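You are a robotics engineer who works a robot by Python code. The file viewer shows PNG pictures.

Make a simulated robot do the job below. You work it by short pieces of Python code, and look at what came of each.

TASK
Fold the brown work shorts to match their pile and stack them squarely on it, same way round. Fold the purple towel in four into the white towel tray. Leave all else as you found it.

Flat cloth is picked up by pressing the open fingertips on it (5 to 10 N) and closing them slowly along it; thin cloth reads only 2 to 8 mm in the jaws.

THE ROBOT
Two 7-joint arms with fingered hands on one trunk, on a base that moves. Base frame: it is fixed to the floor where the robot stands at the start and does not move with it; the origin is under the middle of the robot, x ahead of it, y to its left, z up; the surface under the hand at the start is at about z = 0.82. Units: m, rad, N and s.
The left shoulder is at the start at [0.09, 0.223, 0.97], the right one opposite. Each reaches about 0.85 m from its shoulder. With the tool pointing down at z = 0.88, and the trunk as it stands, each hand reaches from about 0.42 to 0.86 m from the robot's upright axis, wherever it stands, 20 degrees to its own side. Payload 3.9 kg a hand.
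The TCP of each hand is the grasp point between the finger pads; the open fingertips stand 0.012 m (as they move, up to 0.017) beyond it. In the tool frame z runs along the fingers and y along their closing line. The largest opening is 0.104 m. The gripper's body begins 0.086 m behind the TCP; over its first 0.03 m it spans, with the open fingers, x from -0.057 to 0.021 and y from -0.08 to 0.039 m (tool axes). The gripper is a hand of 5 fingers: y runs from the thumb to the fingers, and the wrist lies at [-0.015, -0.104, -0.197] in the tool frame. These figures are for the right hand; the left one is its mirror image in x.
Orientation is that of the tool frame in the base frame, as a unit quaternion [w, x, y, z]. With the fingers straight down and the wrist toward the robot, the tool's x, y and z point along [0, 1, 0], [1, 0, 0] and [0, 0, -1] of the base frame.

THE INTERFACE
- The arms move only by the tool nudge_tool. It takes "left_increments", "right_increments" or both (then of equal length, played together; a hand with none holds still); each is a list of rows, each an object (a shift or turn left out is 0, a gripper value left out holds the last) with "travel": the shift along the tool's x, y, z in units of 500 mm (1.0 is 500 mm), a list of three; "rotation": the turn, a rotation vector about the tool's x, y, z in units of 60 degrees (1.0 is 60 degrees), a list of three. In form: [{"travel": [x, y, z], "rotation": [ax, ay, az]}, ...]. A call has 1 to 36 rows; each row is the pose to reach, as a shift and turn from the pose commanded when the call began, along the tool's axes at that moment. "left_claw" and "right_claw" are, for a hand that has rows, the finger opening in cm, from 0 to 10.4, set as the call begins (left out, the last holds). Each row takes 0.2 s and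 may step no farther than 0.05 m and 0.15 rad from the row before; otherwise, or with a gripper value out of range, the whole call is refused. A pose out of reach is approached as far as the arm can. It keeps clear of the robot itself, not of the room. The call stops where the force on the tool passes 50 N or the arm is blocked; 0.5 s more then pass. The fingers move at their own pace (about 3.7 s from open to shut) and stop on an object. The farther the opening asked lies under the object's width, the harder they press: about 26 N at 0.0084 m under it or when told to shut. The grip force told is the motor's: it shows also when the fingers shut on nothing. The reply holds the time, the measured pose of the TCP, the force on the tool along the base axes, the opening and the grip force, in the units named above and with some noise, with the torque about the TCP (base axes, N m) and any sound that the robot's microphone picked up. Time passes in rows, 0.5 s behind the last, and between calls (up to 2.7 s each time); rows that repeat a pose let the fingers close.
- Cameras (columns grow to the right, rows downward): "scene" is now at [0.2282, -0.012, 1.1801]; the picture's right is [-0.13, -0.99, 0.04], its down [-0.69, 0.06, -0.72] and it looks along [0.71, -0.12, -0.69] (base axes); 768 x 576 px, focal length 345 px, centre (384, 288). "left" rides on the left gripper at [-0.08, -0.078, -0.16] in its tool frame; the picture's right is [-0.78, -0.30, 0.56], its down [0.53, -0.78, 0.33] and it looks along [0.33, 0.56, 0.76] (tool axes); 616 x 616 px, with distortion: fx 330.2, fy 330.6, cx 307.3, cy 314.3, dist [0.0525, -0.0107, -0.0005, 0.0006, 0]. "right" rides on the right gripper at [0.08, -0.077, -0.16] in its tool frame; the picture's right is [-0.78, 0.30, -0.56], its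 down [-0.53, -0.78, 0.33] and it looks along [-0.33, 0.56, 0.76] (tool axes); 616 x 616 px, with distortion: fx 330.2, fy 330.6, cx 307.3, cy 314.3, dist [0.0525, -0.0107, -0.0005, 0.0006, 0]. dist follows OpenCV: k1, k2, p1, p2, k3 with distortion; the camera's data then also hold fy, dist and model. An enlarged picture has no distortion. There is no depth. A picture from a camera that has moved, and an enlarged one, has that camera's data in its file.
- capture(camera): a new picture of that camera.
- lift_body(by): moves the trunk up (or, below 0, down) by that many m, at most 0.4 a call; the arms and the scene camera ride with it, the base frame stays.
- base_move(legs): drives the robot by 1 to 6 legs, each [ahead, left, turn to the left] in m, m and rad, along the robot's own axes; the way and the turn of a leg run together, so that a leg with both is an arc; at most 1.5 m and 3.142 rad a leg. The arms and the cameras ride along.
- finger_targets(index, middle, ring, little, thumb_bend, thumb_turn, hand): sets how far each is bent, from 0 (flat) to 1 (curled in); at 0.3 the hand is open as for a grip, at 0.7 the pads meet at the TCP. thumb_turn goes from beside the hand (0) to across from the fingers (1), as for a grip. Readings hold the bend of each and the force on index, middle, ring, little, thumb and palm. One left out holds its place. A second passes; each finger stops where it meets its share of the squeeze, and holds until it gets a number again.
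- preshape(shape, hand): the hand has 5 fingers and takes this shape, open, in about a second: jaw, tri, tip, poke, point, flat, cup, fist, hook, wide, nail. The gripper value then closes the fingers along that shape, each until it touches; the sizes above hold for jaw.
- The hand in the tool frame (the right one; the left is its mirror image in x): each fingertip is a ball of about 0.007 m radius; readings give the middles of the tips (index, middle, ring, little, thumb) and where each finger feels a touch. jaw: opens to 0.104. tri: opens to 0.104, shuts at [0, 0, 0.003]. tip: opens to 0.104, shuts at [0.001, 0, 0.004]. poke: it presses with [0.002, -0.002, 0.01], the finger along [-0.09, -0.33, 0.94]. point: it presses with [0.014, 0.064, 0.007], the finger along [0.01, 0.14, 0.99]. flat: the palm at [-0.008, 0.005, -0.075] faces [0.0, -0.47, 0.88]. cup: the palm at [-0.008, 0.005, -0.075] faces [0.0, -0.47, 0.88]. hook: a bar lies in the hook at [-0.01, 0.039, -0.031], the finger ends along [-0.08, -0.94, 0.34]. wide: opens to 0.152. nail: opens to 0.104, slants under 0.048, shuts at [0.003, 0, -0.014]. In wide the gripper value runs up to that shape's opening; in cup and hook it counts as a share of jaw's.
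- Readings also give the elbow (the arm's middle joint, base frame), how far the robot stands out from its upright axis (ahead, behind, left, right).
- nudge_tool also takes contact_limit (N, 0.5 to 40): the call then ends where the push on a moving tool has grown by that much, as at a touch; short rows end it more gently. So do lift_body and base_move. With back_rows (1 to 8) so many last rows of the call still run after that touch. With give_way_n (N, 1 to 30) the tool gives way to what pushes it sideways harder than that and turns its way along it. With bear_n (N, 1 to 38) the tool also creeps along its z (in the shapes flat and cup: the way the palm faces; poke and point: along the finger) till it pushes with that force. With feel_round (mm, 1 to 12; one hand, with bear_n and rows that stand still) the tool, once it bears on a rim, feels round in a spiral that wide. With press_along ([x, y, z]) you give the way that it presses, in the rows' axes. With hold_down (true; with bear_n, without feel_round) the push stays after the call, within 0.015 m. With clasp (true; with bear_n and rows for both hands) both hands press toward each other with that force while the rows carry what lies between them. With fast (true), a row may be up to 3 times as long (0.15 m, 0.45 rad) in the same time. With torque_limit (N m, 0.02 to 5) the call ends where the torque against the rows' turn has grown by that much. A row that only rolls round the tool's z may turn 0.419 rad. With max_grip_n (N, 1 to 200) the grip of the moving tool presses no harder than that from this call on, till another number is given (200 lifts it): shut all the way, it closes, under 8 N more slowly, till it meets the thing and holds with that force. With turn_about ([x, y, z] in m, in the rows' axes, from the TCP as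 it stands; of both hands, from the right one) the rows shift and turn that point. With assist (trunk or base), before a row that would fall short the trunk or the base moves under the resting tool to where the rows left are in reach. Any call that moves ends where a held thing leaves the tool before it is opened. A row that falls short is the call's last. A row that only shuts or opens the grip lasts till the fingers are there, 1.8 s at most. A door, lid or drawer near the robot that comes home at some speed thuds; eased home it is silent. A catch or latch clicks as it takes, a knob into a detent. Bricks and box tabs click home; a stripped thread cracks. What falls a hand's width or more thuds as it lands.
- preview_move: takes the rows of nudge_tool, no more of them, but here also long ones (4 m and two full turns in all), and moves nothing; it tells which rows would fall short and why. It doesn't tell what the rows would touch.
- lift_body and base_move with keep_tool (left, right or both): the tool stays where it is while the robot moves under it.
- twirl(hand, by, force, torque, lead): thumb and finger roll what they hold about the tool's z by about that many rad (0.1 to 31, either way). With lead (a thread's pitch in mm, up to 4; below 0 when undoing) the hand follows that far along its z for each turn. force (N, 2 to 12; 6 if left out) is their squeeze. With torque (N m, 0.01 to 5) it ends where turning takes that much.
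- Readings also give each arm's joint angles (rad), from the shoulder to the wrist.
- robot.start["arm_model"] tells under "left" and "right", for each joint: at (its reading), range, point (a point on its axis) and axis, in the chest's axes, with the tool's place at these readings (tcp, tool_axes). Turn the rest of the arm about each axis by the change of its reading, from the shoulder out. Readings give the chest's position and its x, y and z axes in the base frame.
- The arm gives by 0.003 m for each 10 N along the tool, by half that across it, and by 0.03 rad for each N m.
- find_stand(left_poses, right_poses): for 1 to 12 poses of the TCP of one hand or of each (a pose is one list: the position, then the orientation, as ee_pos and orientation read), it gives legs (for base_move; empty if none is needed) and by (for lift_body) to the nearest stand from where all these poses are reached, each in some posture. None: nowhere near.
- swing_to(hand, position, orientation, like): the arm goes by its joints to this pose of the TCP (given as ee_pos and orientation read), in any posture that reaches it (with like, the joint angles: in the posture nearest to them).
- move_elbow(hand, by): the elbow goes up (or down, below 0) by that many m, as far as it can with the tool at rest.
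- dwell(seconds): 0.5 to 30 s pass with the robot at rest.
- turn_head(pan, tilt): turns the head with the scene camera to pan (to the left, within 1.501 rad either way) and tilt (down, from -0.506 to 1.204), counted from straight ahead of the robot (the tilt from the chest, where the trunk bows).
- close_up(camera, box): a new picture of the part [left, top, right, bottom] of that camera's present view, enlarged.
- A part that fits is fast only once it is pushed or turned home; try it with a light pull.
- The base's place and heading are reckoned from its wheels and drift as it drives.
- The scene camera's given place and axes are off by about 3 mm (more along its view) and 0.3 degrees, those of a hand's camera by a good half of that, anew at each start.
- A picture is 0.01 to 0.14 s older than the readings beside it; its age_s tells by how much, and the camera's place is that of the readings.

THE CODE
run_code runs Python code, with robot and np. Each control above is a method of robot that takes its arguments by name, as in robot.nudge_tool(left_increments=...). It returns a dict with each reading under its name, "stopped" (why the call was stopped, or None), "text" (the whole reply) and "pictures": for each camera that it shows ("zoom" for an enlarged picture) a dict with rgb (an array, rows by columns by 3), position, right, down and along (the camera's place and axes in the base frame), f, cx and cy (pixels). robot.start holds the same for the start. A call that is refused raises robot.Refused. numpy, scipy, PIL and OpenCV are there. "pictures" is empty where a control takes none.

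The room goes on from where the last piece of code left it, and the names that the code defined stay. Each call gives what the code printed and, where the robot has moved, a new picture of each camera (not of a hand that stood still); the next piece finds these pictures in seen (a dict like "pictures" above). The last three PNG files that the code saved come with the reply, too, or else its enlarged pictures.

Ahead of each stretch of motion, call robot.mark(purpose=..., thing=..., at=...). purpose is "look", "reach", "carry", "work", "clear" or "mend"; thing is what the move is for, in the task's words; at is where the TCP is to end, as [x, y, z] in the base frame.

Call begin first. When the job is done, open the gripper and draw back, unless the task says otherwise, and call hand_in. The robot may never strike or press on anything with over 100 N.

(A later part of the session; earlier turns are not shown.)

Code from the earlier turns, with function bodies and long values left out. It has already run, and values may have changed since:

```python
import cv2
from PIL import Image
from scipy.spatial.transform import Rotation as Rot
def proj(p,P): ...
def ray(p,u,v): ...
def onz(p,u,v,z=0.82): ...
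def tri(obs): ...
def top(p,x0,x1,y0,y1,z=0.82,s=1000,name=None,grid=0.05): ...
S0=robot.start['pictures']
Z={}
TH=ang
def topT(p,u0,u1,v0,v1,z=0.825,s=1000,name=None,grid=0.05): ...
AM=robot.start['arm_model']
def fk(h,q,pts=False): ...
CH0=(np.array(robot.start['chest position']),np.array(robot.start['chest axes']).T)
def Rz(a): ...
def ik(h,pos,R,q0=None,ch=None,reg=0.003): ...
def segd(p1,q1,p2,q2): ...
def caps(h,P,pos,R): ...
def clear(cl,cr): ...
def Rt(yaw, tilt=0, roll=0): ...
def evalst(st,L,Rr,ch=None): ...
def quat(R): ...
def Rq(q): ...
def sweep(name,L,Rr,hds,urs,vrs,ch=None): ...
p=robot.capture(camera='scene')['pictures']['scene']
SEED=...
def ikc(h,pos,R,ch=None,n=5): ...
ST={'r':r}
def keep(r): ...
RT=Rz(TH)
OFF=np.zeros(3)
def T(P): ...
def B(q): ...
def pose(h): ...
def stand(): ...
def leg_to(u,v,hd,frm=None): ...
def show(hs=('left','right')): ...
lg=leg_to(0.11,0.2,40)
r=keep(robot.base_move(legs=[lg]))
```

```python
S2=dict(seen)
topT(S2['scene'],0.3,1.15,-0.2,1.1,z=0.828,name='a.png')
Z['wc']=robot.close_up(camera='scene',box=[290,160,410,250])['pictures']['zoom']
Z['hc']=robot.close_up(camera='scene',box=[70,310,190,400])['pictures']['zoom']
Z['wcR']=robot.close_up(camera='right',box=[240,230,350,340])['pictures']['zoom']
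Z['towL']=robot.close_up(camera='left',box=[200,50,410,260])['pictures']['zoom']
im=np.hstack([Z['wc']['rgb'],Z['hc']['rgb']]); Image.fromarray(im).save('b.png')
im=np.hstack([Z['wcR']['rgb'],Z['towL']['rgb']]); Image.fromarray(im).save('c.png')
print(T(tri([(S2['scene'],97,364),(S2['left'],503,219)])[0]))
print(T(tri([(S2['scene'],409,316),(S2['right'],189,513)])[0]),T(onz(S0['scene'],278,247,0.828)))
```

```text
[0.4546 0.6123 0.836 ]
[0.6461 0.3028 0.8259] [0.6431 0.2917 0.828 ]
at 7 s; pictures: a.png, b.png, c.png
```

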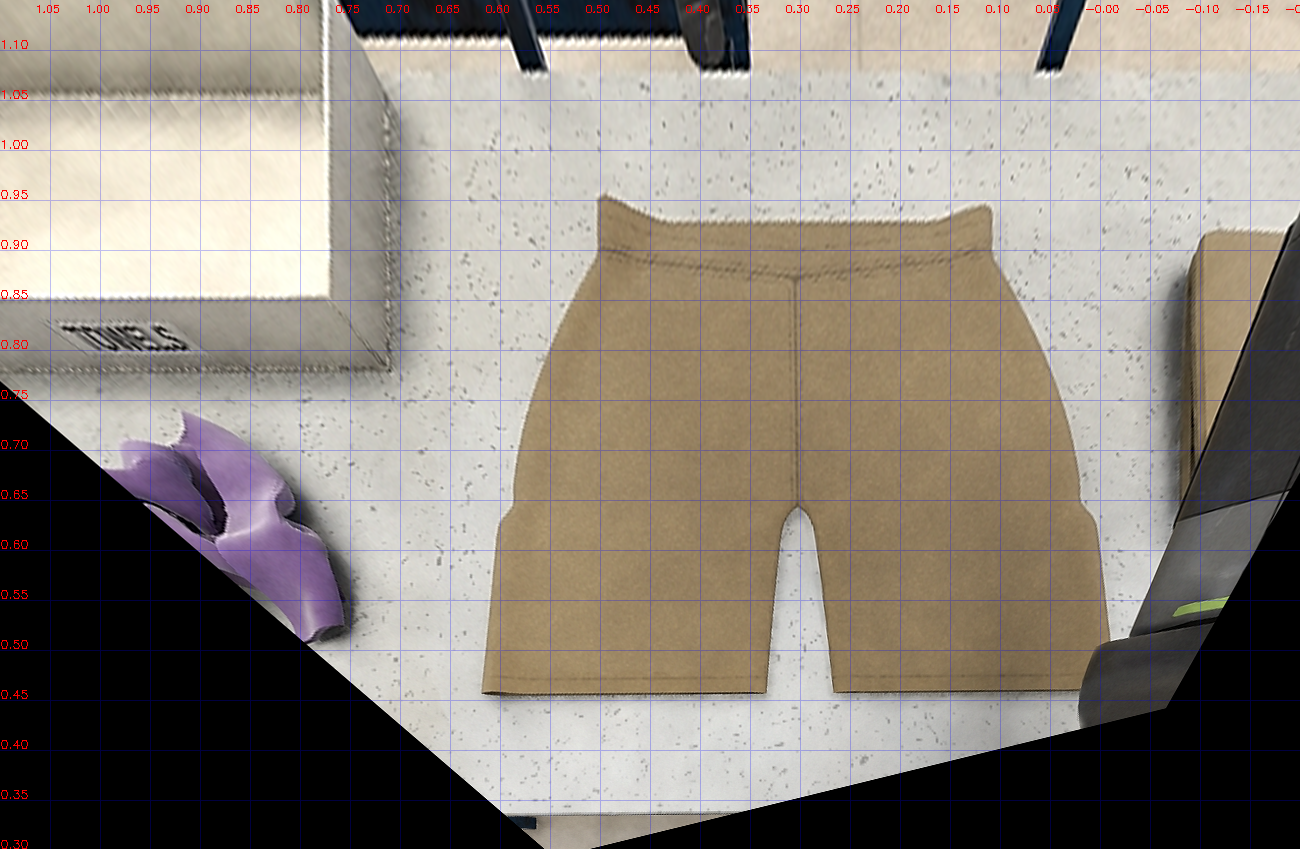

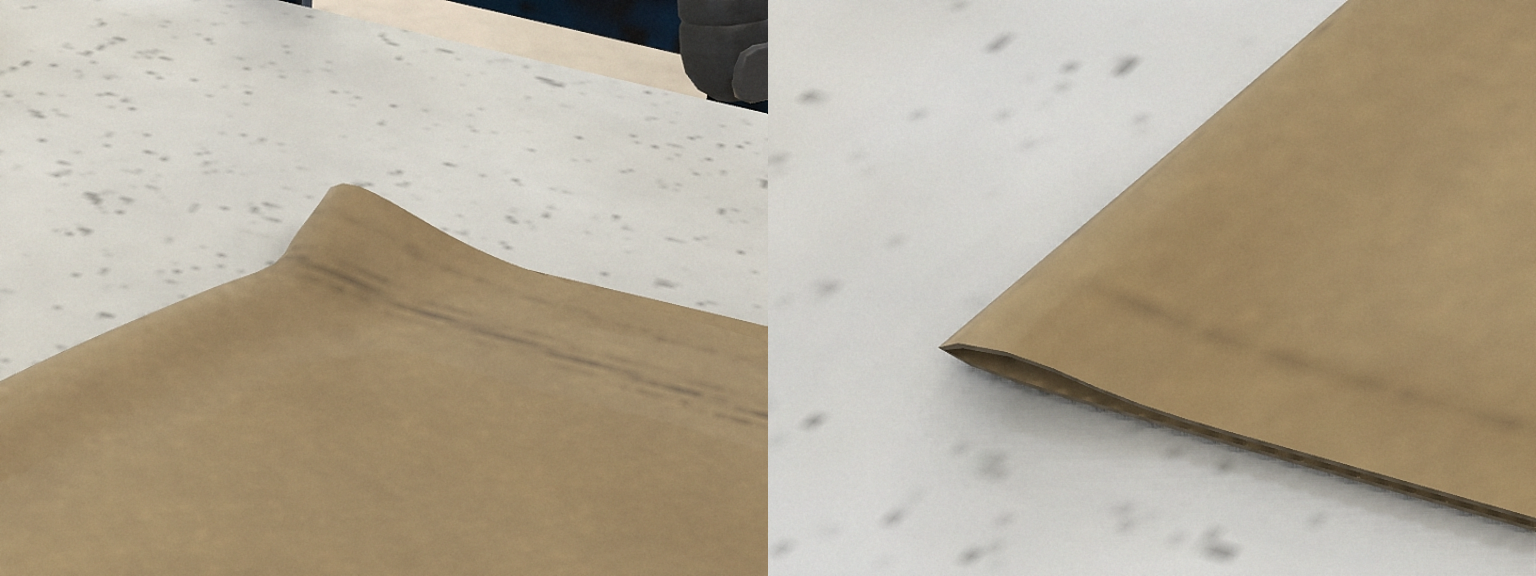

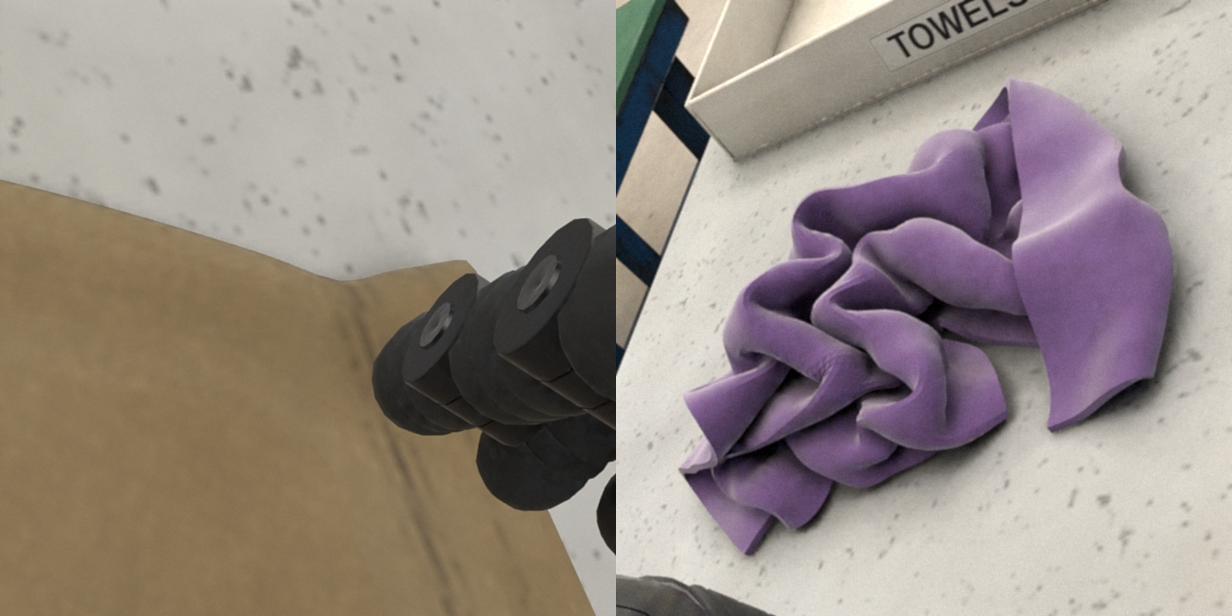

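```python
OFF=OFF+RT@np.array([0.0,0.008,0])
X,res=tri([(Z['wc'],343,184),(Z['wcR'],469,261)]);print(T(X),res)
X,res=tri([(Z['wc'],283,257),(Z['wcR'],345,280)]);print(T(X),res)
X,res=tri([(Z['hc'],171,348),(S2['left'],503,219)]);print(T(X),res)
for z in (0.822,0.826,0.83):print(T(onz(Z['hc'],171,348,z)))
def chest():
    r=ST['r']; return (T(r['chest position']),RT.T@np.array(r['chest axes']).T)
def ikT(h,p,R,q0=None): return ik(h,p,R,ST['r'][h+'_joint angles'] if q0 is None else q0,ch=chest())
print(chest())
ch=chest()
q,e,er,P=ikc('right',np.array([0.89,0.452,0.92]),Rt(80),ch=ch); print(q,e,er,P[3]); qR=q
q0=np.array(ST['r']['right_joint angles'])
for t in np.linspace(0,1,11):
    p,R,P=fk('right',q0+t*(qR-q0),True); print(np.round(ch[1]@p+ch[0],3),np.round((ch[1]@R)[:,2],2))
```

```text
[0.9328 0.4853 0.8391] [array([-1.2, -0.1]), array([0.8, 1.2])]
[0.8945 0.4913 0.8312] [array([1. , 0.1]), array([-0.7, -0.8])]
[0.4543 0.6042 0.8362] [array([ 1.3, -8.4]), array([0.3, 1.5])]
[0.4589 0.6155 0.822 ]
[0.4572 0.612  0.826 ]
[0.4555 0.6086 0.83  ]
(array([0.1526, 0.2329, 0.9809]), array([[ 0.7298, -0.6487,  0.2159],
       [ 0.622 ,  0.761 ,  0.1842],
       [-0.2838, -0.0001,  0.9589]]))
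[ 2.0711  0.3315 -1.2013  0.149   1.6552 -1.4052 -0.8628] 0.0031119218019987783 0.007733972462508009 [0.6165 0.218  1.0447]
[0.678 0.377 1.041] [-0. -0. -1.]
[0.626 0.456 1.077] [-0.41  0.3  -0.86]
[0.597 0.512 1.162] [-0.73  0.53 -0.43]
[0.623 0.537 1.27 ] [-0.77  0.61  0.17]
[0.711 0.53  1.356] [-0.47  0.54  0.7 ]
[0.839 0.5   1.381] [0.08 0.34 0.94]
[0.962 0.461 1.328] [0.64 0.09 0.77]
[1.037 0.431 1.213] [ 0.96 -0.1   0.26]
[1.042 0.421 1.079] [ 0.92 -0.17 -0.36]
[0.982 0.432 0.971] [ 0.54 -0.11 -0.83]
[0.887 0.451 0.919] [ 0.01  0.   -1.  ]
at 7 s; pictures: none, as the robot has not moved
```

```python
from scipy.interpolate import PchipInterpolator, CubicSpline
from scipy.spatial.transform import RotationSpline
def sample(start,wps,s,knots=None):
    Ps=np.array([start[0]]+[np.array(w[0],float) for w in wps]); Rs=Rot.from_matrix(np.array([start[1]]+[w[1] for w in wps]))
    k=np.array(knots) if knots is not None else np.linspace(0,1,len(Ps))
    P=PchipInterpolator(k,Ps)(s) if len(Ps)>2 else Ps[0]+s[:,None]*(Ps[1]-Ps[0])
    from scipy.spatial.transform import Slerp
    R=Slerp(k,Rs)(np.clip(s,0,1)).as_matrix()
    return P,R
def prof(n,a=0.25):
    t=(np.arange(n)+0.5)/n; v=np.minimum(1,np.minimum(t,1-t)/a) if a>0 else np.ones(n); s=np.cumsum(v); return s/s[-1]
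def torows(start,P,R):
    return [{'travel':(start[1].T@(p-start[0])/0.5).tolist(),'rotation':(Rot.from_matrix(start[1].T@r).as_rotvec()/(np.pi/3)).tolist()} for p,r in zip(P,R)]
def plan(L=None,R=None,step=0.035,rstep=0.125,knots=None,a=0.25,nmin=2,starts=None):
    W={h:w for h,w in(('left',L),('right',R)) if w is not None}
    st={h:(starts or {}).get(h,pose(h)) for h in W}
    for n in range(nmin,37):
        s=prof(n,a); ok=True; out={}
        for h in W:
            P,Rm=sample(st[h],W[h],s,knots); out[h]=(P,Rm)
            dp=np.linalg.norm(np.diff(np.vstack([st[h][0],P]),axis=0),axis=1).max()
            Ra=Rot.from_matrix(np.concatenate([st[h][1][None],Rm])); dr=(Ra[:-1].inv()*Ra[1:]).magnitude().max()
            if dp>step or dr>rstep: ok=False
            if n==36 and (dp>0.05 or dr>0.15): raise ValueError('too long %.3f %.3f'%(dp,dr))
        if ok: break
    return {h+'_increments':torows(st[h],*out[h]) for h in W},out
def check(out,ch=None,qs=None,every=2,verbose=True):
    ch=ch or chest(); q={h:np.array((qs or {}).get(h,ST['r'][h+'_joint angles'])) for h in('left','right')}
    n=len(next(iter(out.values()))[0]); worst={'left':0,'right':0}; cl=9; zmin=9
    for i in sorted(set(list(range(0,n,every))+[n-1])):
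        C={}
        for h in q:
            p,R=(out[h][0][i],out[h][1][i]) if h in out else pose(h)
            q[h],e,er,P=ik(h,p,R,q[h],ch=ch); worst[h]=max(worst[h],e+0.3*er); C[h]=caps(h,P,p,R); zmin=min(zmin,P[3][2])
        cl=min(cl,clear(C['left'],C['right']))
    if verbose: print('rows',n,'short',{h:round(w,3) for h,w in worst.items()},'clear %.3f'%cl,'elbow z %.2f'%zmin,{h:np.round(v,2) for h,v in q.items()})
    return q
def go(rows,**k):
    r=keep(robot.nudge_tool(**rows,**k)); 
    ex=[l for l in r['text'].split('\n') if not any(l.startswith(p) for p in('t:','left_','right_','trunk','robot x','stands','chest','head'))]
    if ex: print(ex)
    show([h for h in('left','right') if h+'_increments' in rows]); return r
def pv(rows): print(robot.preview_move(**rows)['text'][:600])
RL=Rt(-86); RR=Rt(52)
pL=np.array([0.485,0.574,0.868]); pR=np.array([0.895,0.466,0.875])
rows,out=plan(L=[([0.42,0.60,0.95],Rt(-40)),(pL,RL)],R=[([0.84,0.445,0.96],Rt(49)),(pR,RR)],knots=[0,0.62,1])
check(out); pv(rows)
```

```text
rows 25 short {'left': np.float64(0.0), 'right': np.float64(0.028)} clear 0.229 elbow z 0.98 {'left': array([ 1.85,  0.38, -1.25,  1.27,  2.1 , -1.68, -1.2 ]), 'right': array([ 2.07,  0.62, -1.66,  0.93, -1.57,  1.04, -2.97])}
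right hand would fall short: row 19, 20, 21, 22, 23, 24, 25 (row 19: joint 7 at its end (1 is at the shoulder); short by 0.007 m and 0.017 rad; another posture of the arm reaches the last pose; with assist the robot looks for a place from which the rows are in reach)
left fingertips at the last pose, as now bent (base frame): [[0.616, 0.358, 0.866], [0.632, 0.353, 0.865], [0.648, 0.348, 0.869], [0.664, 0.348, 0.888], [0.648, 0.47, 0.867]]
right fingertips at the last pose, as now bent (base frame): [[1.038, 0.227, 0.873], [1.049, 0.213, 0.872], [1.059, 0.199, 0.876], [1.066, 0.186, 0.895], [0.
at 7 s; pictures: scene
```

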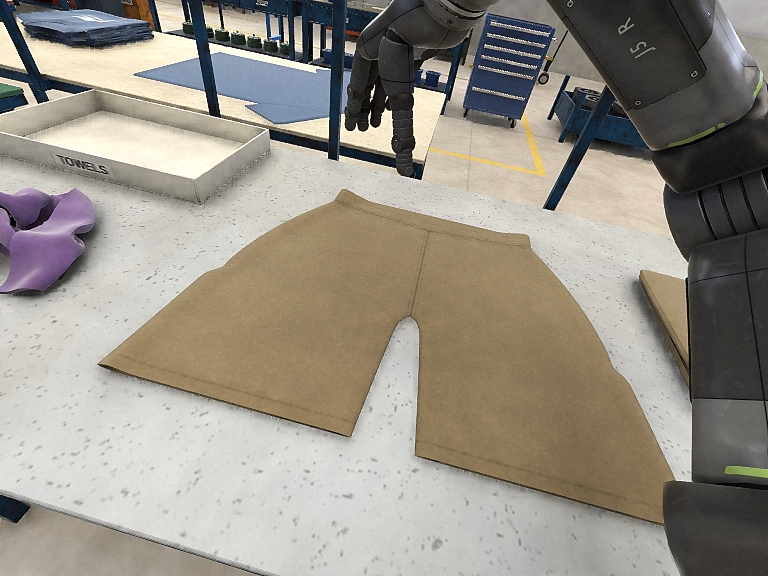

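```python
SEEDF=SEED['right'].copy(); SEED['right']=np.array(AM['right']['at'])
def Ru(a): return Rot.from_euler('x',np.radians(a)).as_matrix()
def Rv(a): return Rot.from_euler('y',np.radians(a)).as_matrix()
def lowest(h,R):
    s=1 if h=='right' else -1
    pts={'tips':[([0.006,0.03,0.008],.008),([-0.028,0.03,0.004],.008),([-0.043,0.03,-0.015],.008),([0,-0.03,0.008],.008)],'body':[([x,y,z],0) for x in(-0.058,0.024) for y in(-0.068,0.05) for z in(-0.06,-0.12)],'wrist':[([-0.015,-0.104,-0.197],0.055)],'cam':[([0.08,-0.077,-0.16],0.045)]}
    return {k:round(min((R@(np.array(p)*[s,1,1]))[2]-r for p,r in v),3) for k,v in pts.items()}
for y in (38,42,46):
    print(y,np.round(ikT('right',np.array([0.895,0.466,0.84]),Rt(y))[0],2),ikT('right',np.array([0.895,0.466,0.84]),Rt(y))[1:3])
for th in (0,30,45,60,75):
    R=Ru(th)@Rt(42); print(th,np.round(R[:,2],2),lowest('right',R))
    sweep('rel',([0.485,0.0,0.86],Ru(30)@Rt(-86)),([0.895,0.115,0.87],R),(40,),(0.11,),(-0.15,-0.1,-0.05,0,0.05))
```

```text
38 [ 1.92  0.58 -1.44  0.89 -1.87  1.13 -2.76] (np.float64(9.435929372012158e-05), np.float64(0.00016838703532340513))
42 [ 1.91  0.58 -1.42  0.87 -1.83  1.11 -2.86] (np.float64(0.00010205084260407213), np.float64(0.0001951232646869703))
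46 [ 1.9   0.58 -1.39  0.85 -1.79  1.11 -2.96] (np.float64(0.00011159709180848243), np.float64(0.0002261843595344687))
0 [ 0.  0. -1.] {'tips': np.float64(-0.016), 'body': np.float64(0.06), 'wrist': np.float64(0.142), 'cam': np.float64(0.115)}
rel 40 0.11  | -0.15:   0   0   76 | -0.10:   0   0   59 | -0.05:   0   0   35 | 0.00:  46   0    7 | 0.05:  95   0  -18
30 [ 0.    0.5  -0.87] {'tips': np.float64(-0.025), 'body': np.float64(0.008), 'wrist': np.float64(0.075), 'cam': np.float64(0.098)}
rel 40 0.11  | -0.15:   0   0  126 | -0.10:   0   0   97 | -0.05:   0   0   67 | 0.00:  46   1   31 | 0.05:  95  19    0
45 [ 0.    0.71 -0.71] {'tips': np.float64(-0.028), 'body': np.float64(-0.02), 'wrist': np.float64(0.027), 'cam': np.float64(0.074)}
rel 40 0.11  | -0.15:   0   0  137 | -0.10:   0   0  106 | -0.05:   0   5   70 | 0.00:  46  20   32 | 0.05:  95  38    4
60 [ 0.    0.87 -0.5 ] {'tips': np.float64(-0.029), 'body': np.float64(-0.047), 'wrist': np.float64(-0.026), 'cam': np.float64(0.042)}
rel 40 0.11  | -0.15:   0  13  138 | -0.10:   0  21  106 | -0.05:   0   0   71 | 0.00:  46   0   31 | 0.05:  95  63    4
75 [ 0.    0.97 -0.26] {'tips': np.float64(-0.029), 'body': np.float64(-0.07), 'wrist': np.float64(-0.082), 'cam': np.float64(0.004)}
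rel 40 0.11  | -0.15:   0   0  140 | -0.10:   0   0  108 | -0.05:   0   0   71 | 0.00:  46   0   32 | 0.05:  95   0    0
at 7 s; pictures: none, as the robot has not moved
```

```python
RR=Rt(43); pR=np.array([0.895,0.468,0.878])
rows,out=plan(L=[([0.42,0.60,0.95],Rt(-40)),(pL,RL)],R=[([0.84,0.445,0.96],Rt(42)),(pR,RR)],knots=[0,0.62,1])
t=robot.preview_move(**rows)['text']; print(t[:200])
if 'would fall short' not in t:
    robot.mark(purpose='reach',thing='brown work shorts',at=B(pL).tolist())
    r=go(rows,left_claw=6.0,right_claw=7.0)
    print(r['left_fingertips'],r['right_fingertips'])
```

```text
every row is in reach
left fingertips at the last pose, as now bent (base frame): [[0.616, 0.358, 0.866], [0.632, 0.353, 0.865], [0.648, 0.348, 0.869], [0.664, 0.348, 0.888], [0.648, 0.47, 0.867]]
rig
["left joints allow a turn about the tool's z of: [1.571, -4.538]", "right joints allow a turn about the tool's z of: [1.047, 0.0]"]
t 13.0 stand [ 0.11   0.202 40.589]
left [0.4851 0.5734 0.8696] yaw -86.2 z [-0. -0. -1.] F [-0.3 -0.1 -0.1] open 0.0607 grip 0.0 ff [0.1, 0.1, 0.0, 0.0, 0.0, 0.1] 
    q [1.862, 0.389, -1.255, 1.288, 2.11, -1.674, -1.19] elbow [0.2  0.71 0.98]
right [0.8946 0.4677 0.8792] yaw 43.0 z [-0.  0. -1.] F [-0.1 -0.1  0.1] open 0.0711 grip 0.1 ff [0.0, 0.0, 0.0, 0.0, 0.0, 0.1] 
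    q [1.963, 0.564, -1.372, 0.84, -1.82, 1.19, -2.904] elbow [0.64 0.15 1.01]
[[-0.0058, 0.0366, 0.0044], [0.0115, 0.0364, 0.0035], [0.027, 0.0381, 0.0004], [0.0421, 0.0402, -0.0129], [-0.0006, -0.0376, 0.0036]] [[0.0063, 0.0423, 0.0041], [-0.0112, 0.042, 0.0043], [-0.0276, 0.0432, 0.0], [-0.0421, 0.0444, -0.0128], [-0.0009, -0.0422, 0.0027]]
at 13 s; pictures: scene, right, left
```

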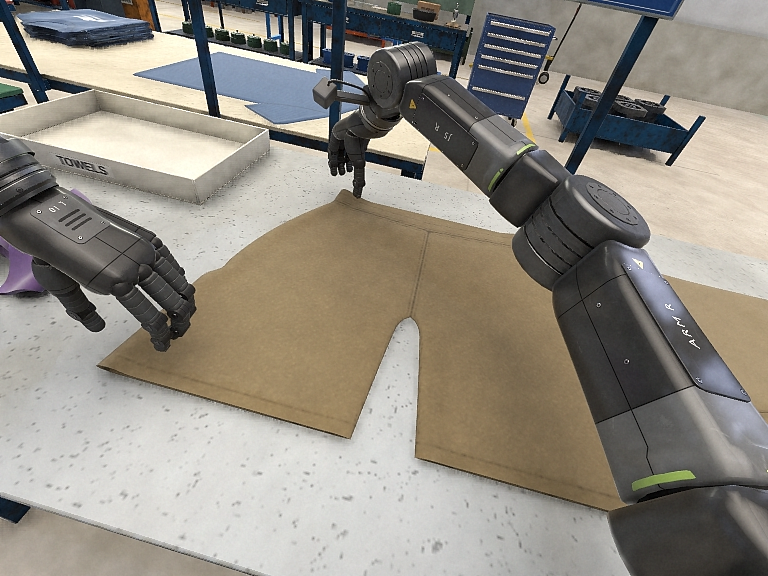

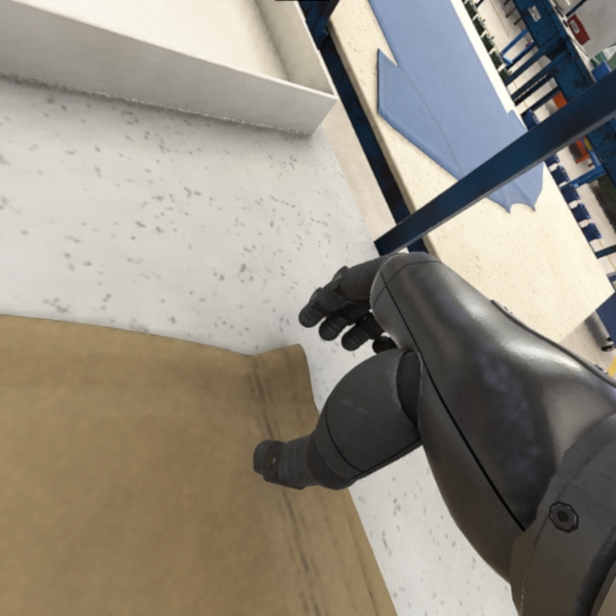

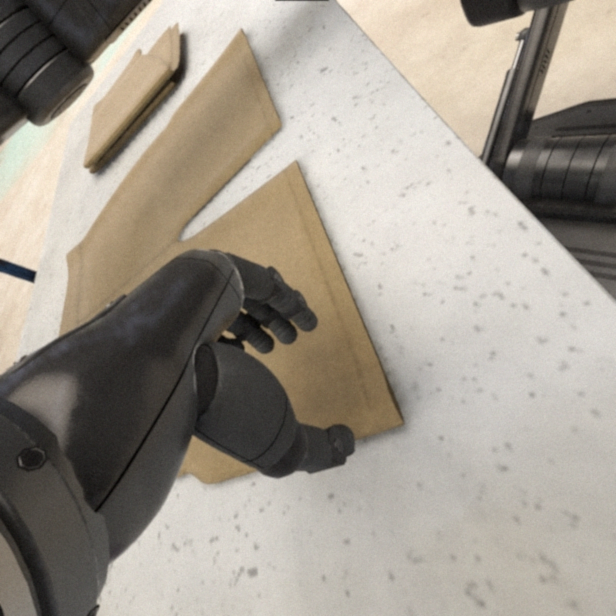

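```python
def tips(h):
    p,R=pose(h); return p+np.array(ST['r'][h+'_fingertips'])@R.T
def overlay(p,pts,col=(255,0,0),im=None):
    im=np.ascontiguousarray(p['rgb']).copy() if im is None else im
    for q in proj(p,B(np.array(pts))): cv2.circle(im,(int(q[0]),int(q[1])),4,col,1)
    return im
def zoom(c,box): return robot.close_up(camera=c,box=[int(b) for b in box])['pictures']['zoom']
def landing(h,z,box):
    p=zoom(h,box); t=tips(h); t2=t.copy(); t2[:,2]=z
    return overlay(p,t2[[0,1,2,4]],(255,0,0),overlay(p,t,(0,255,0))),p
a,pa=landing('left',0.826,[230,270,450,490]); b,pb=landing('right',0.826,[190,270,410,490])
Image.fromarray(np.hstack([a,b])).save('a.png')
print(tips('left'),tips('right'))
print(T(tri([(seen['left'],404,423),(seen['scene'],97,366)])[0]),T(tri([(seen['right'],300,344),(seen['scene'],343,189)])[0]))
print(T(tri([(seen['left'],296,160),(seen['scene'],350,439)])[0]))
Image.fromarray(zoom('left',[400,0,616,330])['rgb']).save('b.png')
```

```text
[[0.4817 0.5365 0.8652]
 [0.499  0.5379 0.8661]
 [0.5146 0.5372 0.8691]
 [0.5298 0.5362 0.8824]
 [0.482  0.6109 0.866 ]] [[0.9212 0.5012 0.875 ]
 [0.9329 0.4882 0.8748]
 [0.945  0.477  0.879 ]
 [0.9558 0.4673 0.8918]
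 [0.8643 0.4383 0.8766]]
[0.4566 0.6075 0.83  ] [0.9332 0.4871 0.8384]
[0.46   0.3263 0.8242]
at 13 s; pictures: a.png, b.png
```

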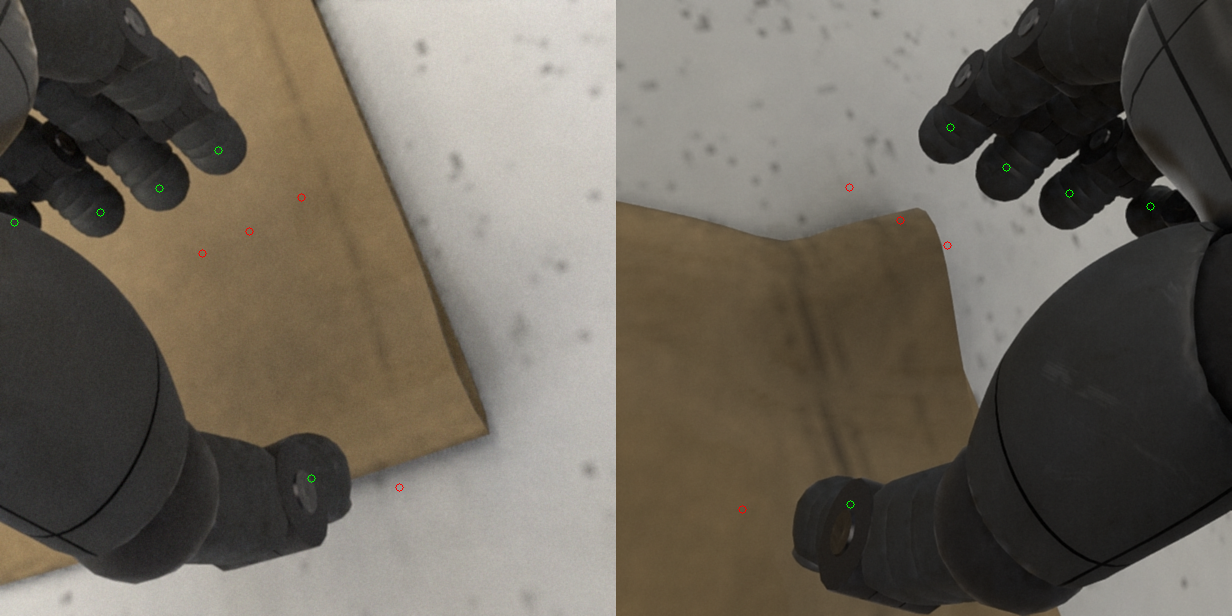

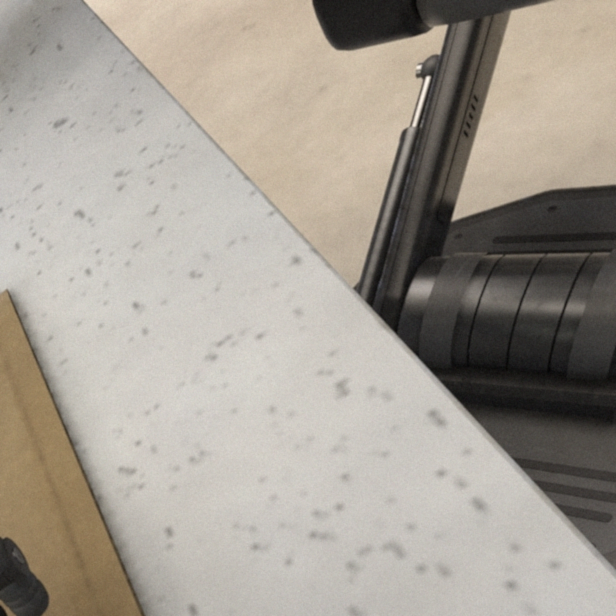

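```python
def still(n,hs=('left','right')): return {h+'_increments':[{'travel':[0,0,0]} for _ in range(n)] for h in hs}
pL=np.array([0.485,0.573,0.842]); pR=np.array([0.898,0.471,0.843])
rows,out=plan(L=[(pL,RL)],R=[(pR,RR)],step=0.012,nmin=3)
r=go(rows)
r=go(still(6),bear_n=7)
```

```text
["left joints allow a turn about the tool's z of: [1.745, -4.538]", "right joints allow a turn about the tool's z of: [1.047, 0.0]"]
t 14.4 stand [ 0.11   0.202 40.589]
left [0.485  0.5734 0.8413] yaw -85.6 z [ 0.  0. -1.] F [-0.4 -0.2  0.2] open 0.0607 grip 0.1 ff [0.0, 0.0, 0.1, 0.0, 0.1, 0.0] 
    q [1.81, 0.408, -1.26, 1.326, 2.072, -1.628, -1.203] elbow [0.2  0.71 0.96]
right [0.8978 0.4706 0.8428] yaw 43.0 z [ 0. -0. -1.] F [0.2 0.1 0.1] open 0.0711 grip 0.0 ff [0.1, 0.0, 0.1, 0.0, 0.0, 0.1] 
    q [1.906, 0.571, -1.386, 0.859, -1.841, 1.129, -2.885] elbow [0.65 0.15 0.99]
["left joints allow a turn about the tool's z of: [1.745, -4.363]", "right joints allow a turn about the tool's z of: [1.047, 0.0]"]
t 15.9 stand [ 0.11   0.202 40.589]
left [0.4845 0.5724 0.8328] yaw -85.6 z [ 0.01 -0.01 -1.  ] F [-0.1  0.4  7.9] open 0.0603 grip 0.1 ff [0.0, 0.0, 0.1, 0.1, 0.0, 0.0] 
    q [1.785, 0.41, -1.26, 1.326, 2.065, -1.616, -1.215] elbow [0.2  0.71 0.96]
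right [0.8978 0.4707 0.832 ] yaw 43.0 z [ 0.01 -0.   -1.  ] F [0.6 0.4 7.6] open 0.0709 grip 0.1 ff [0.0, 0.1, 0.0, 0.1, 0.0, 0.0] 
    q [1.885, 0.571, -1.389, 0.857, -1.847, 1.105, -2.883] elbow [0.65 0.15 0.98]
at 16 s; pictures: scene, right, left
```

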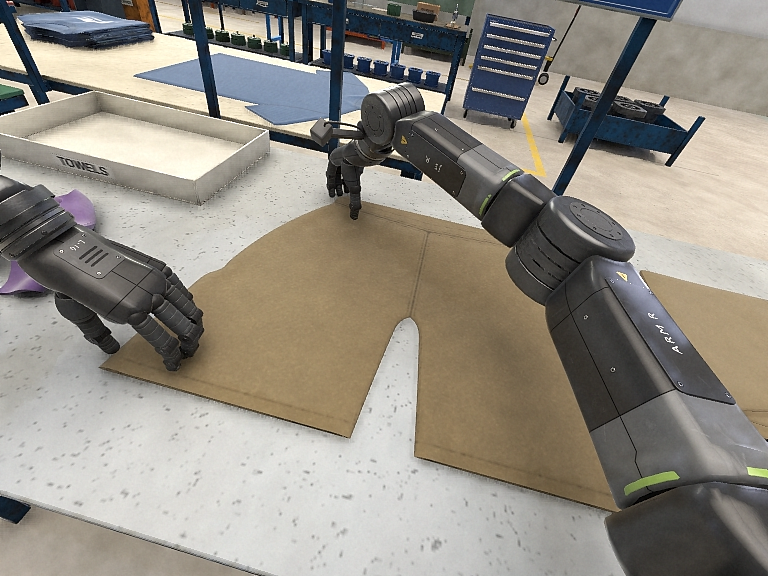

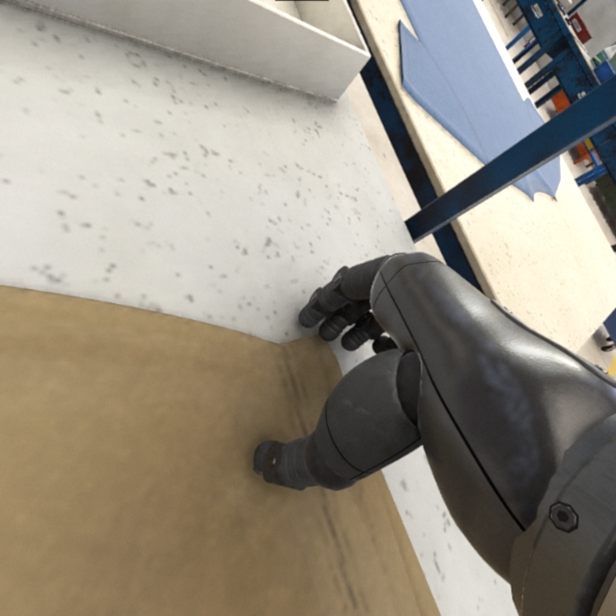

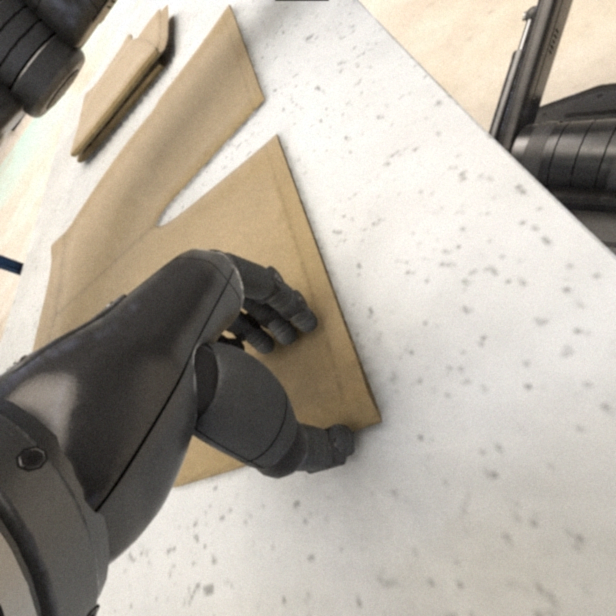

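```python
def shiftrows(d,nmove,n):
    return [{'travel':(np.array(d)*min(1,(i+1)/nmove)/0.5).tolist()} for i in range(n)]
robot.mark(purpose='work',thing='brown work shorts',at=B(pose('left')[0]).tolist())
r=go({'left_increments':shiftrows([0,0.02,0],10,15),'right_increments':shiftrows([0,-0.025,0],12,15)},bear_n=7,left_claw=0,right_claw=0)
a=zoom('left',[230,270,450,490]); b=zoom('right',[190,270,410,490])
Image.fromarray(np.hstack([a['rgb'],b['rgb']])).save('a.png')
```

```text
["left joints allow a turn about the tool's z of: [1.745, -4.363]", "right joints allow a turn about the tool's z of: [1.396, 0.0]"]
t 19.5 stand [ 0.11   0.202 40.589]
left [0.4859 0.5525 0.8339] yaw -85.7 z [ 0.01  0.   -1.  ] F [-0.  -0.5  5.7] open 0.0 grip 26.1 ff [0.0, 0.0, 0.0, 0.0, 0.0, 0.0] 
    q [1.785, 0.391, -1.257, 1.37, 2.053, -1.592, -1.162] elbow [0.2  0.71 0.96]
right [0.8785 0.4534 0.8324] yaw 43.0 z [ 0. -0. -1.] F [-2.1 -1.2  5.9] open 0.0 grip 26.0 ff [0.1, 0.1, 0.0, 0.1, 0.1, 0.1] 
    q [1.88, 0.672, -1.398, 1.049, -1.869, 1.133, -2.786] elbow [0.65 0.12 0.98]
at 20 s; pictures: scene, right, left, a.png
```

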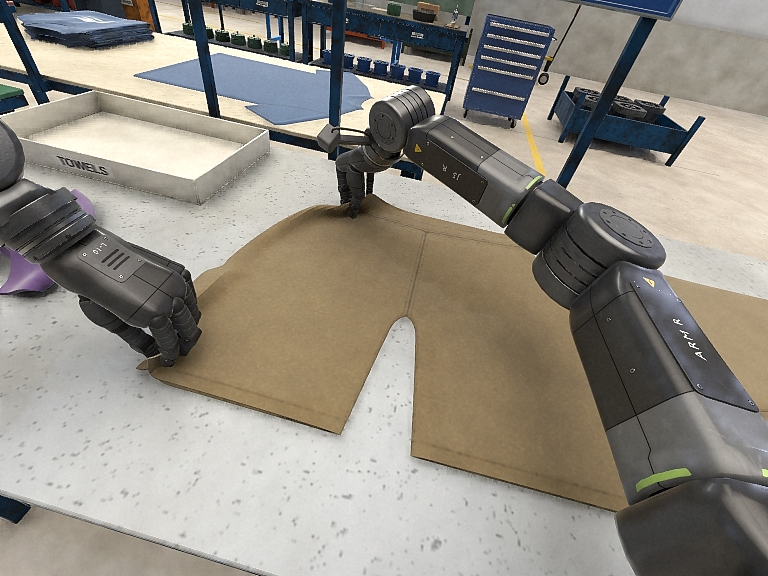

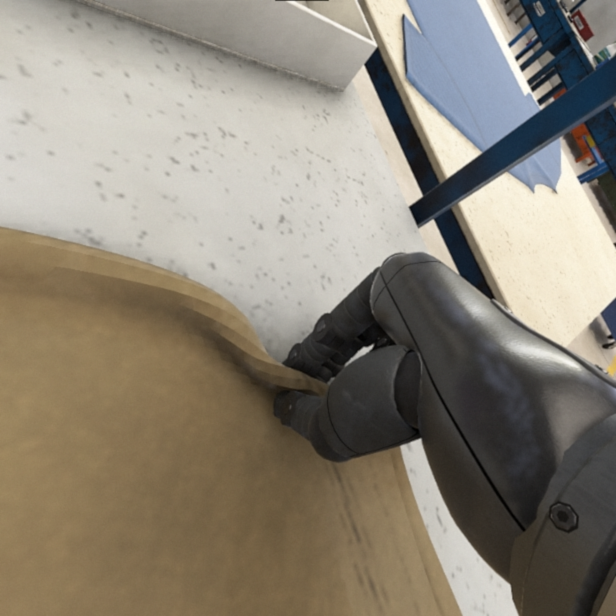

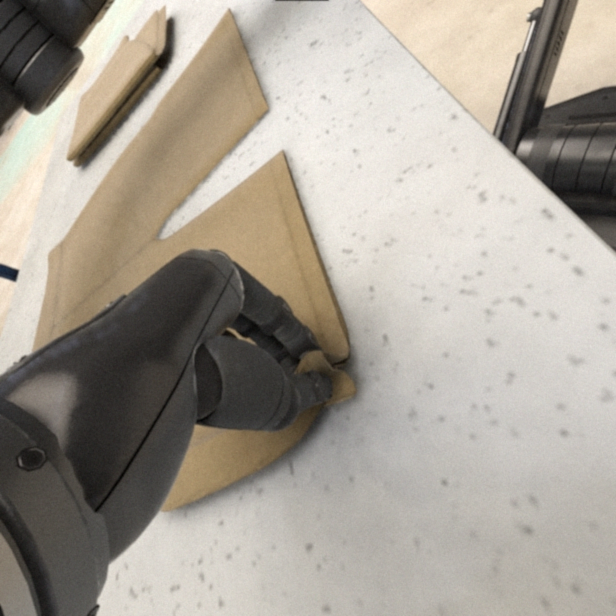

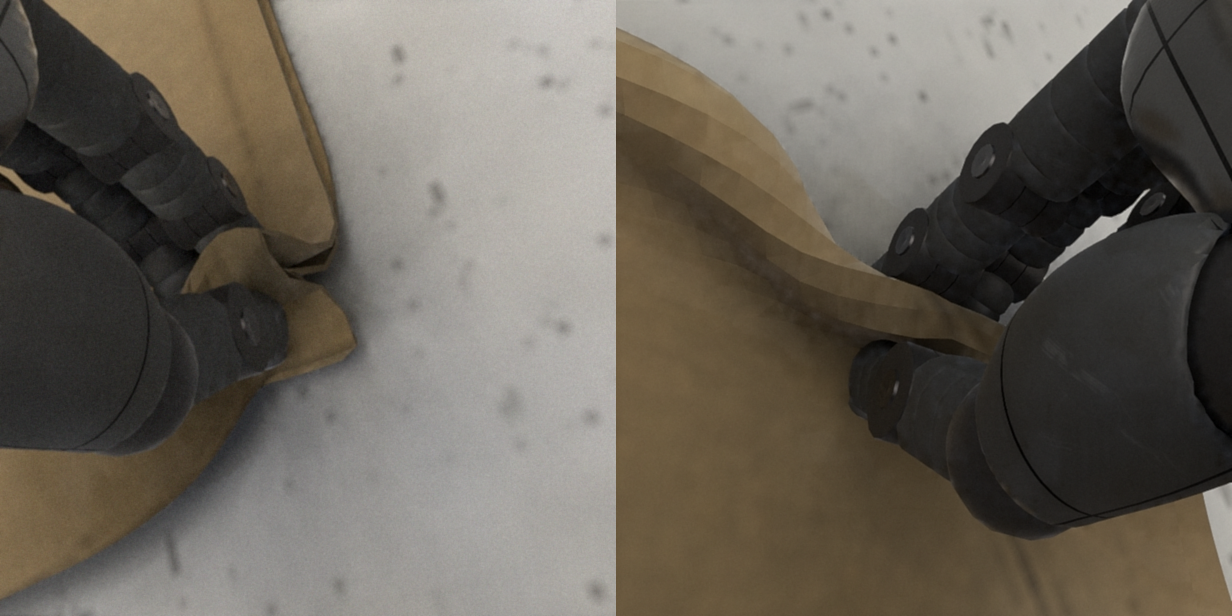

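```python
L1=[([0.487,0.515,0.92],RL),([0.49,0.41,1.02],RL)]; R1=[([0.874,0.44,0.875],RR),([0.866,0.405,0.922],Ru(8)@RR)]
rows,out=plan(L=L1,R=R1,step=0.025)
q=check(out)
# rest of the fold, from the shifted stand
ch=chest(); ch2=(ch[0]+[0,-0.22,0],ch[1])
st={'left':(np.array(L1[-1][0])+[0,-0.22,0],L1[-1][1]),'right':(np.array(R1[-1][0])+[0,-0.22,0],R1[-1][1])}
L2=[([0.487,0.10,0.95],Ru(18)@RL),([0.485,0.05,0.865],Ru(30)@RL)]; R2=[([0.866,0.16,0.895],Ru(25)@RR),([0.868,0.147,0.868],Ru(35)@RR)]
rows2,out2=plan(L=L2,R=R2,step=0.025,starts=st); check(out2,ch=ch2,qs=q)
t=robot.preview_move(**rows)['text']; print(t[:150])
if 'would fall short' not in t:
    robot.mark(purpose='work',thing='brown work shorts',at=B(L2[-1][0]).tolist())
    r=go(rows)
```

```text
rows 17 short {'left': np.float64(0.0), 'right': np.float64(0.0)} clear 0.163 elbow z 0.96 {'left': array([ 2.13,  0.1 , -1.15,  1.27,  2.23, -1.64, -0.79]), 'right': array([ 1.97,  0.86, -1.31,  1.24, -1.78,  1.19, -2.77])}
rows 13 short {'left': np.float64(0.0), 'right': np.float64(0.0)} clear 0.089 elbow z 0.95 {'left': array([ 2.21, -0.31, -1.49,  1.45,  1.93, -1.45, -0.44]), 'right': array([ 1.61,  1.2 , -1.21,  1.51, -1.55,  0.57, -2.8 ])}
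every row is in reach
left fingertips at the last pose, as now bent (base frame): [[0.587, 0.248, 1.012], [0.601, 0.246, 1.011], [0.619, 0.247, 1.015]
["left joints allow a turn about the tool's z of: [0.698, -3.491]", "right joints allow a turn about the tool's z of: [1.745, -0.175]"]
t 25.7 stand [ 0.11   0.202 40.589]
left [0.4913 0.4108 1.0162] yaw -86.3 z [-0.  0. -1.] F [ 0.1 -0.2 -0.6] open 0.0 grip 26.1 ff [0.1, 0.0, 0.0, 0.0, 0.1, 0.0] 
    q [2.129, 0.103, -1.136, 1.288, 2.225, -1.644, -0.777] elbow [0.26 0.64 1.07]
right [0.8675 0.4048 0.9177] yaw 42.7 z [ 0.    0.14 -0.99] F [-0.1  0.2 -0.5] open 0.0 grip 26.2 ff [0.1, 0.0, 0.1, 0.0, 0.1, 0.1] 
    q [1.969, 0.869, -1.302, 1.262, -1.787, 1.199, -2.756] elbow [0.65 0.05 1.  ]
at 26 s; pictures: scene, right, left
```

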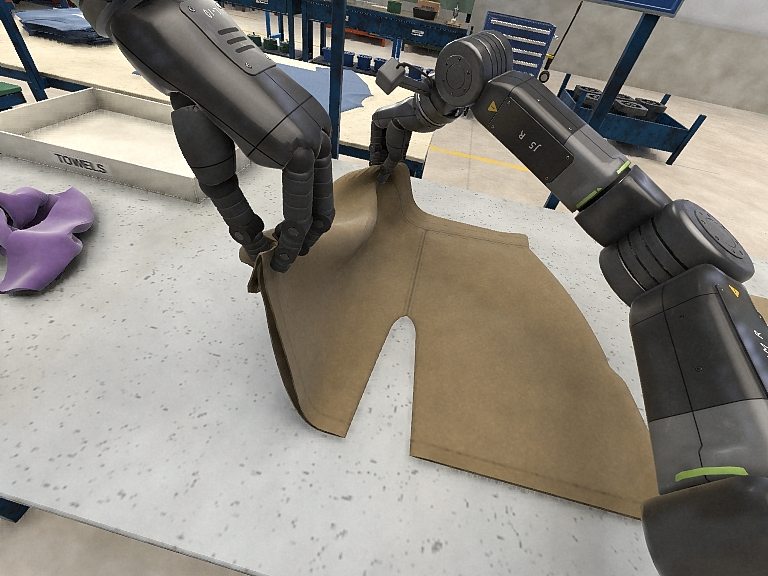

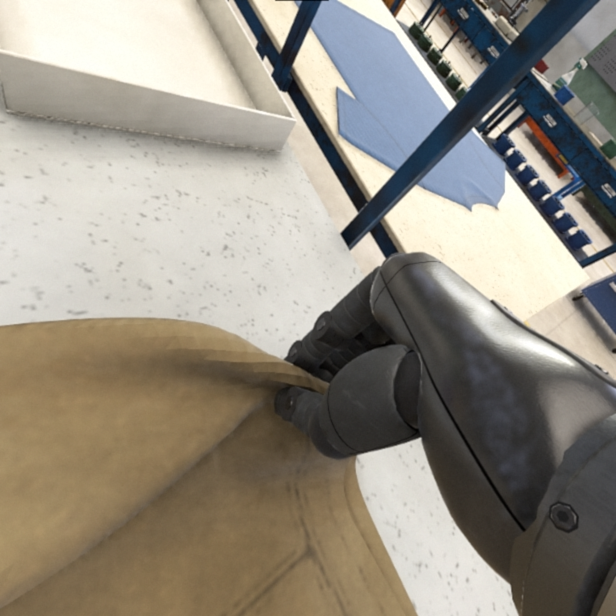

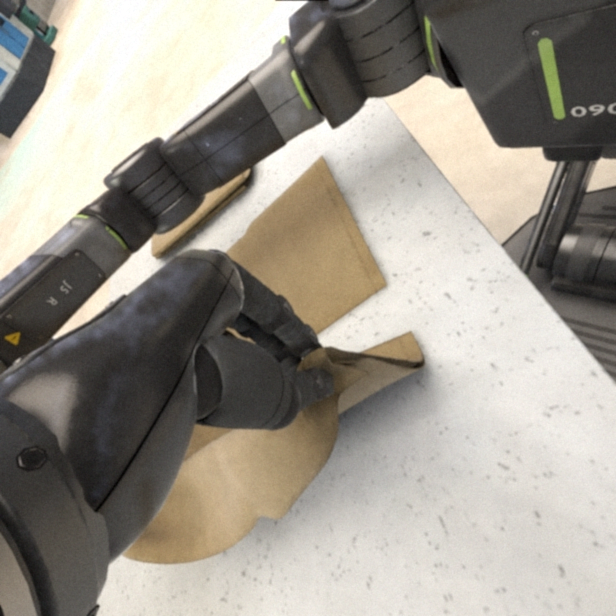

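```python
u0,v0,h0=stand()
r=keep(robot.base_move(legs=[leg_to(u0,v0-0.22,h0)])); show()
topT(robot.capture(camera='scene')['pictures']['scene'],0.3,1.1,-0.4,0.8,z=0.826,name='a.png');
```

```text
t 28.6 stand [ 0.114 -0.028 39.959]
left [0.4918 0.1849 1.016 ] yaw -86.4 z [-0. -0. -1.] F [-0.1 -0.3 -0.4] open 0.0 grip 26.1 ff [0.0, 0.0, 0.0, 0.1, 0.0, 0.0] 
    q [2.128, 0.105, -1.134, 1.29, 2.227, -1.642, -0.775] elbow [0.27 0.42 1.06]
right [0.8677 0.1772 0.9177] yaw 42.4 z [-0.    0.14 -0.99] F [-0.6  0.5 -0.5] open 0.0 grip 25.9 ff [0.0, 0.1, 0.1, 0.1, 0.1, 0.0] 
    q [1.965, 0.871, -1.299, 1.264, -1.782, 1.196, -2.754] elbow [ 0.65 -0.18  1.  ]
at 29 s; pictures: scene, right, left, a.png
```

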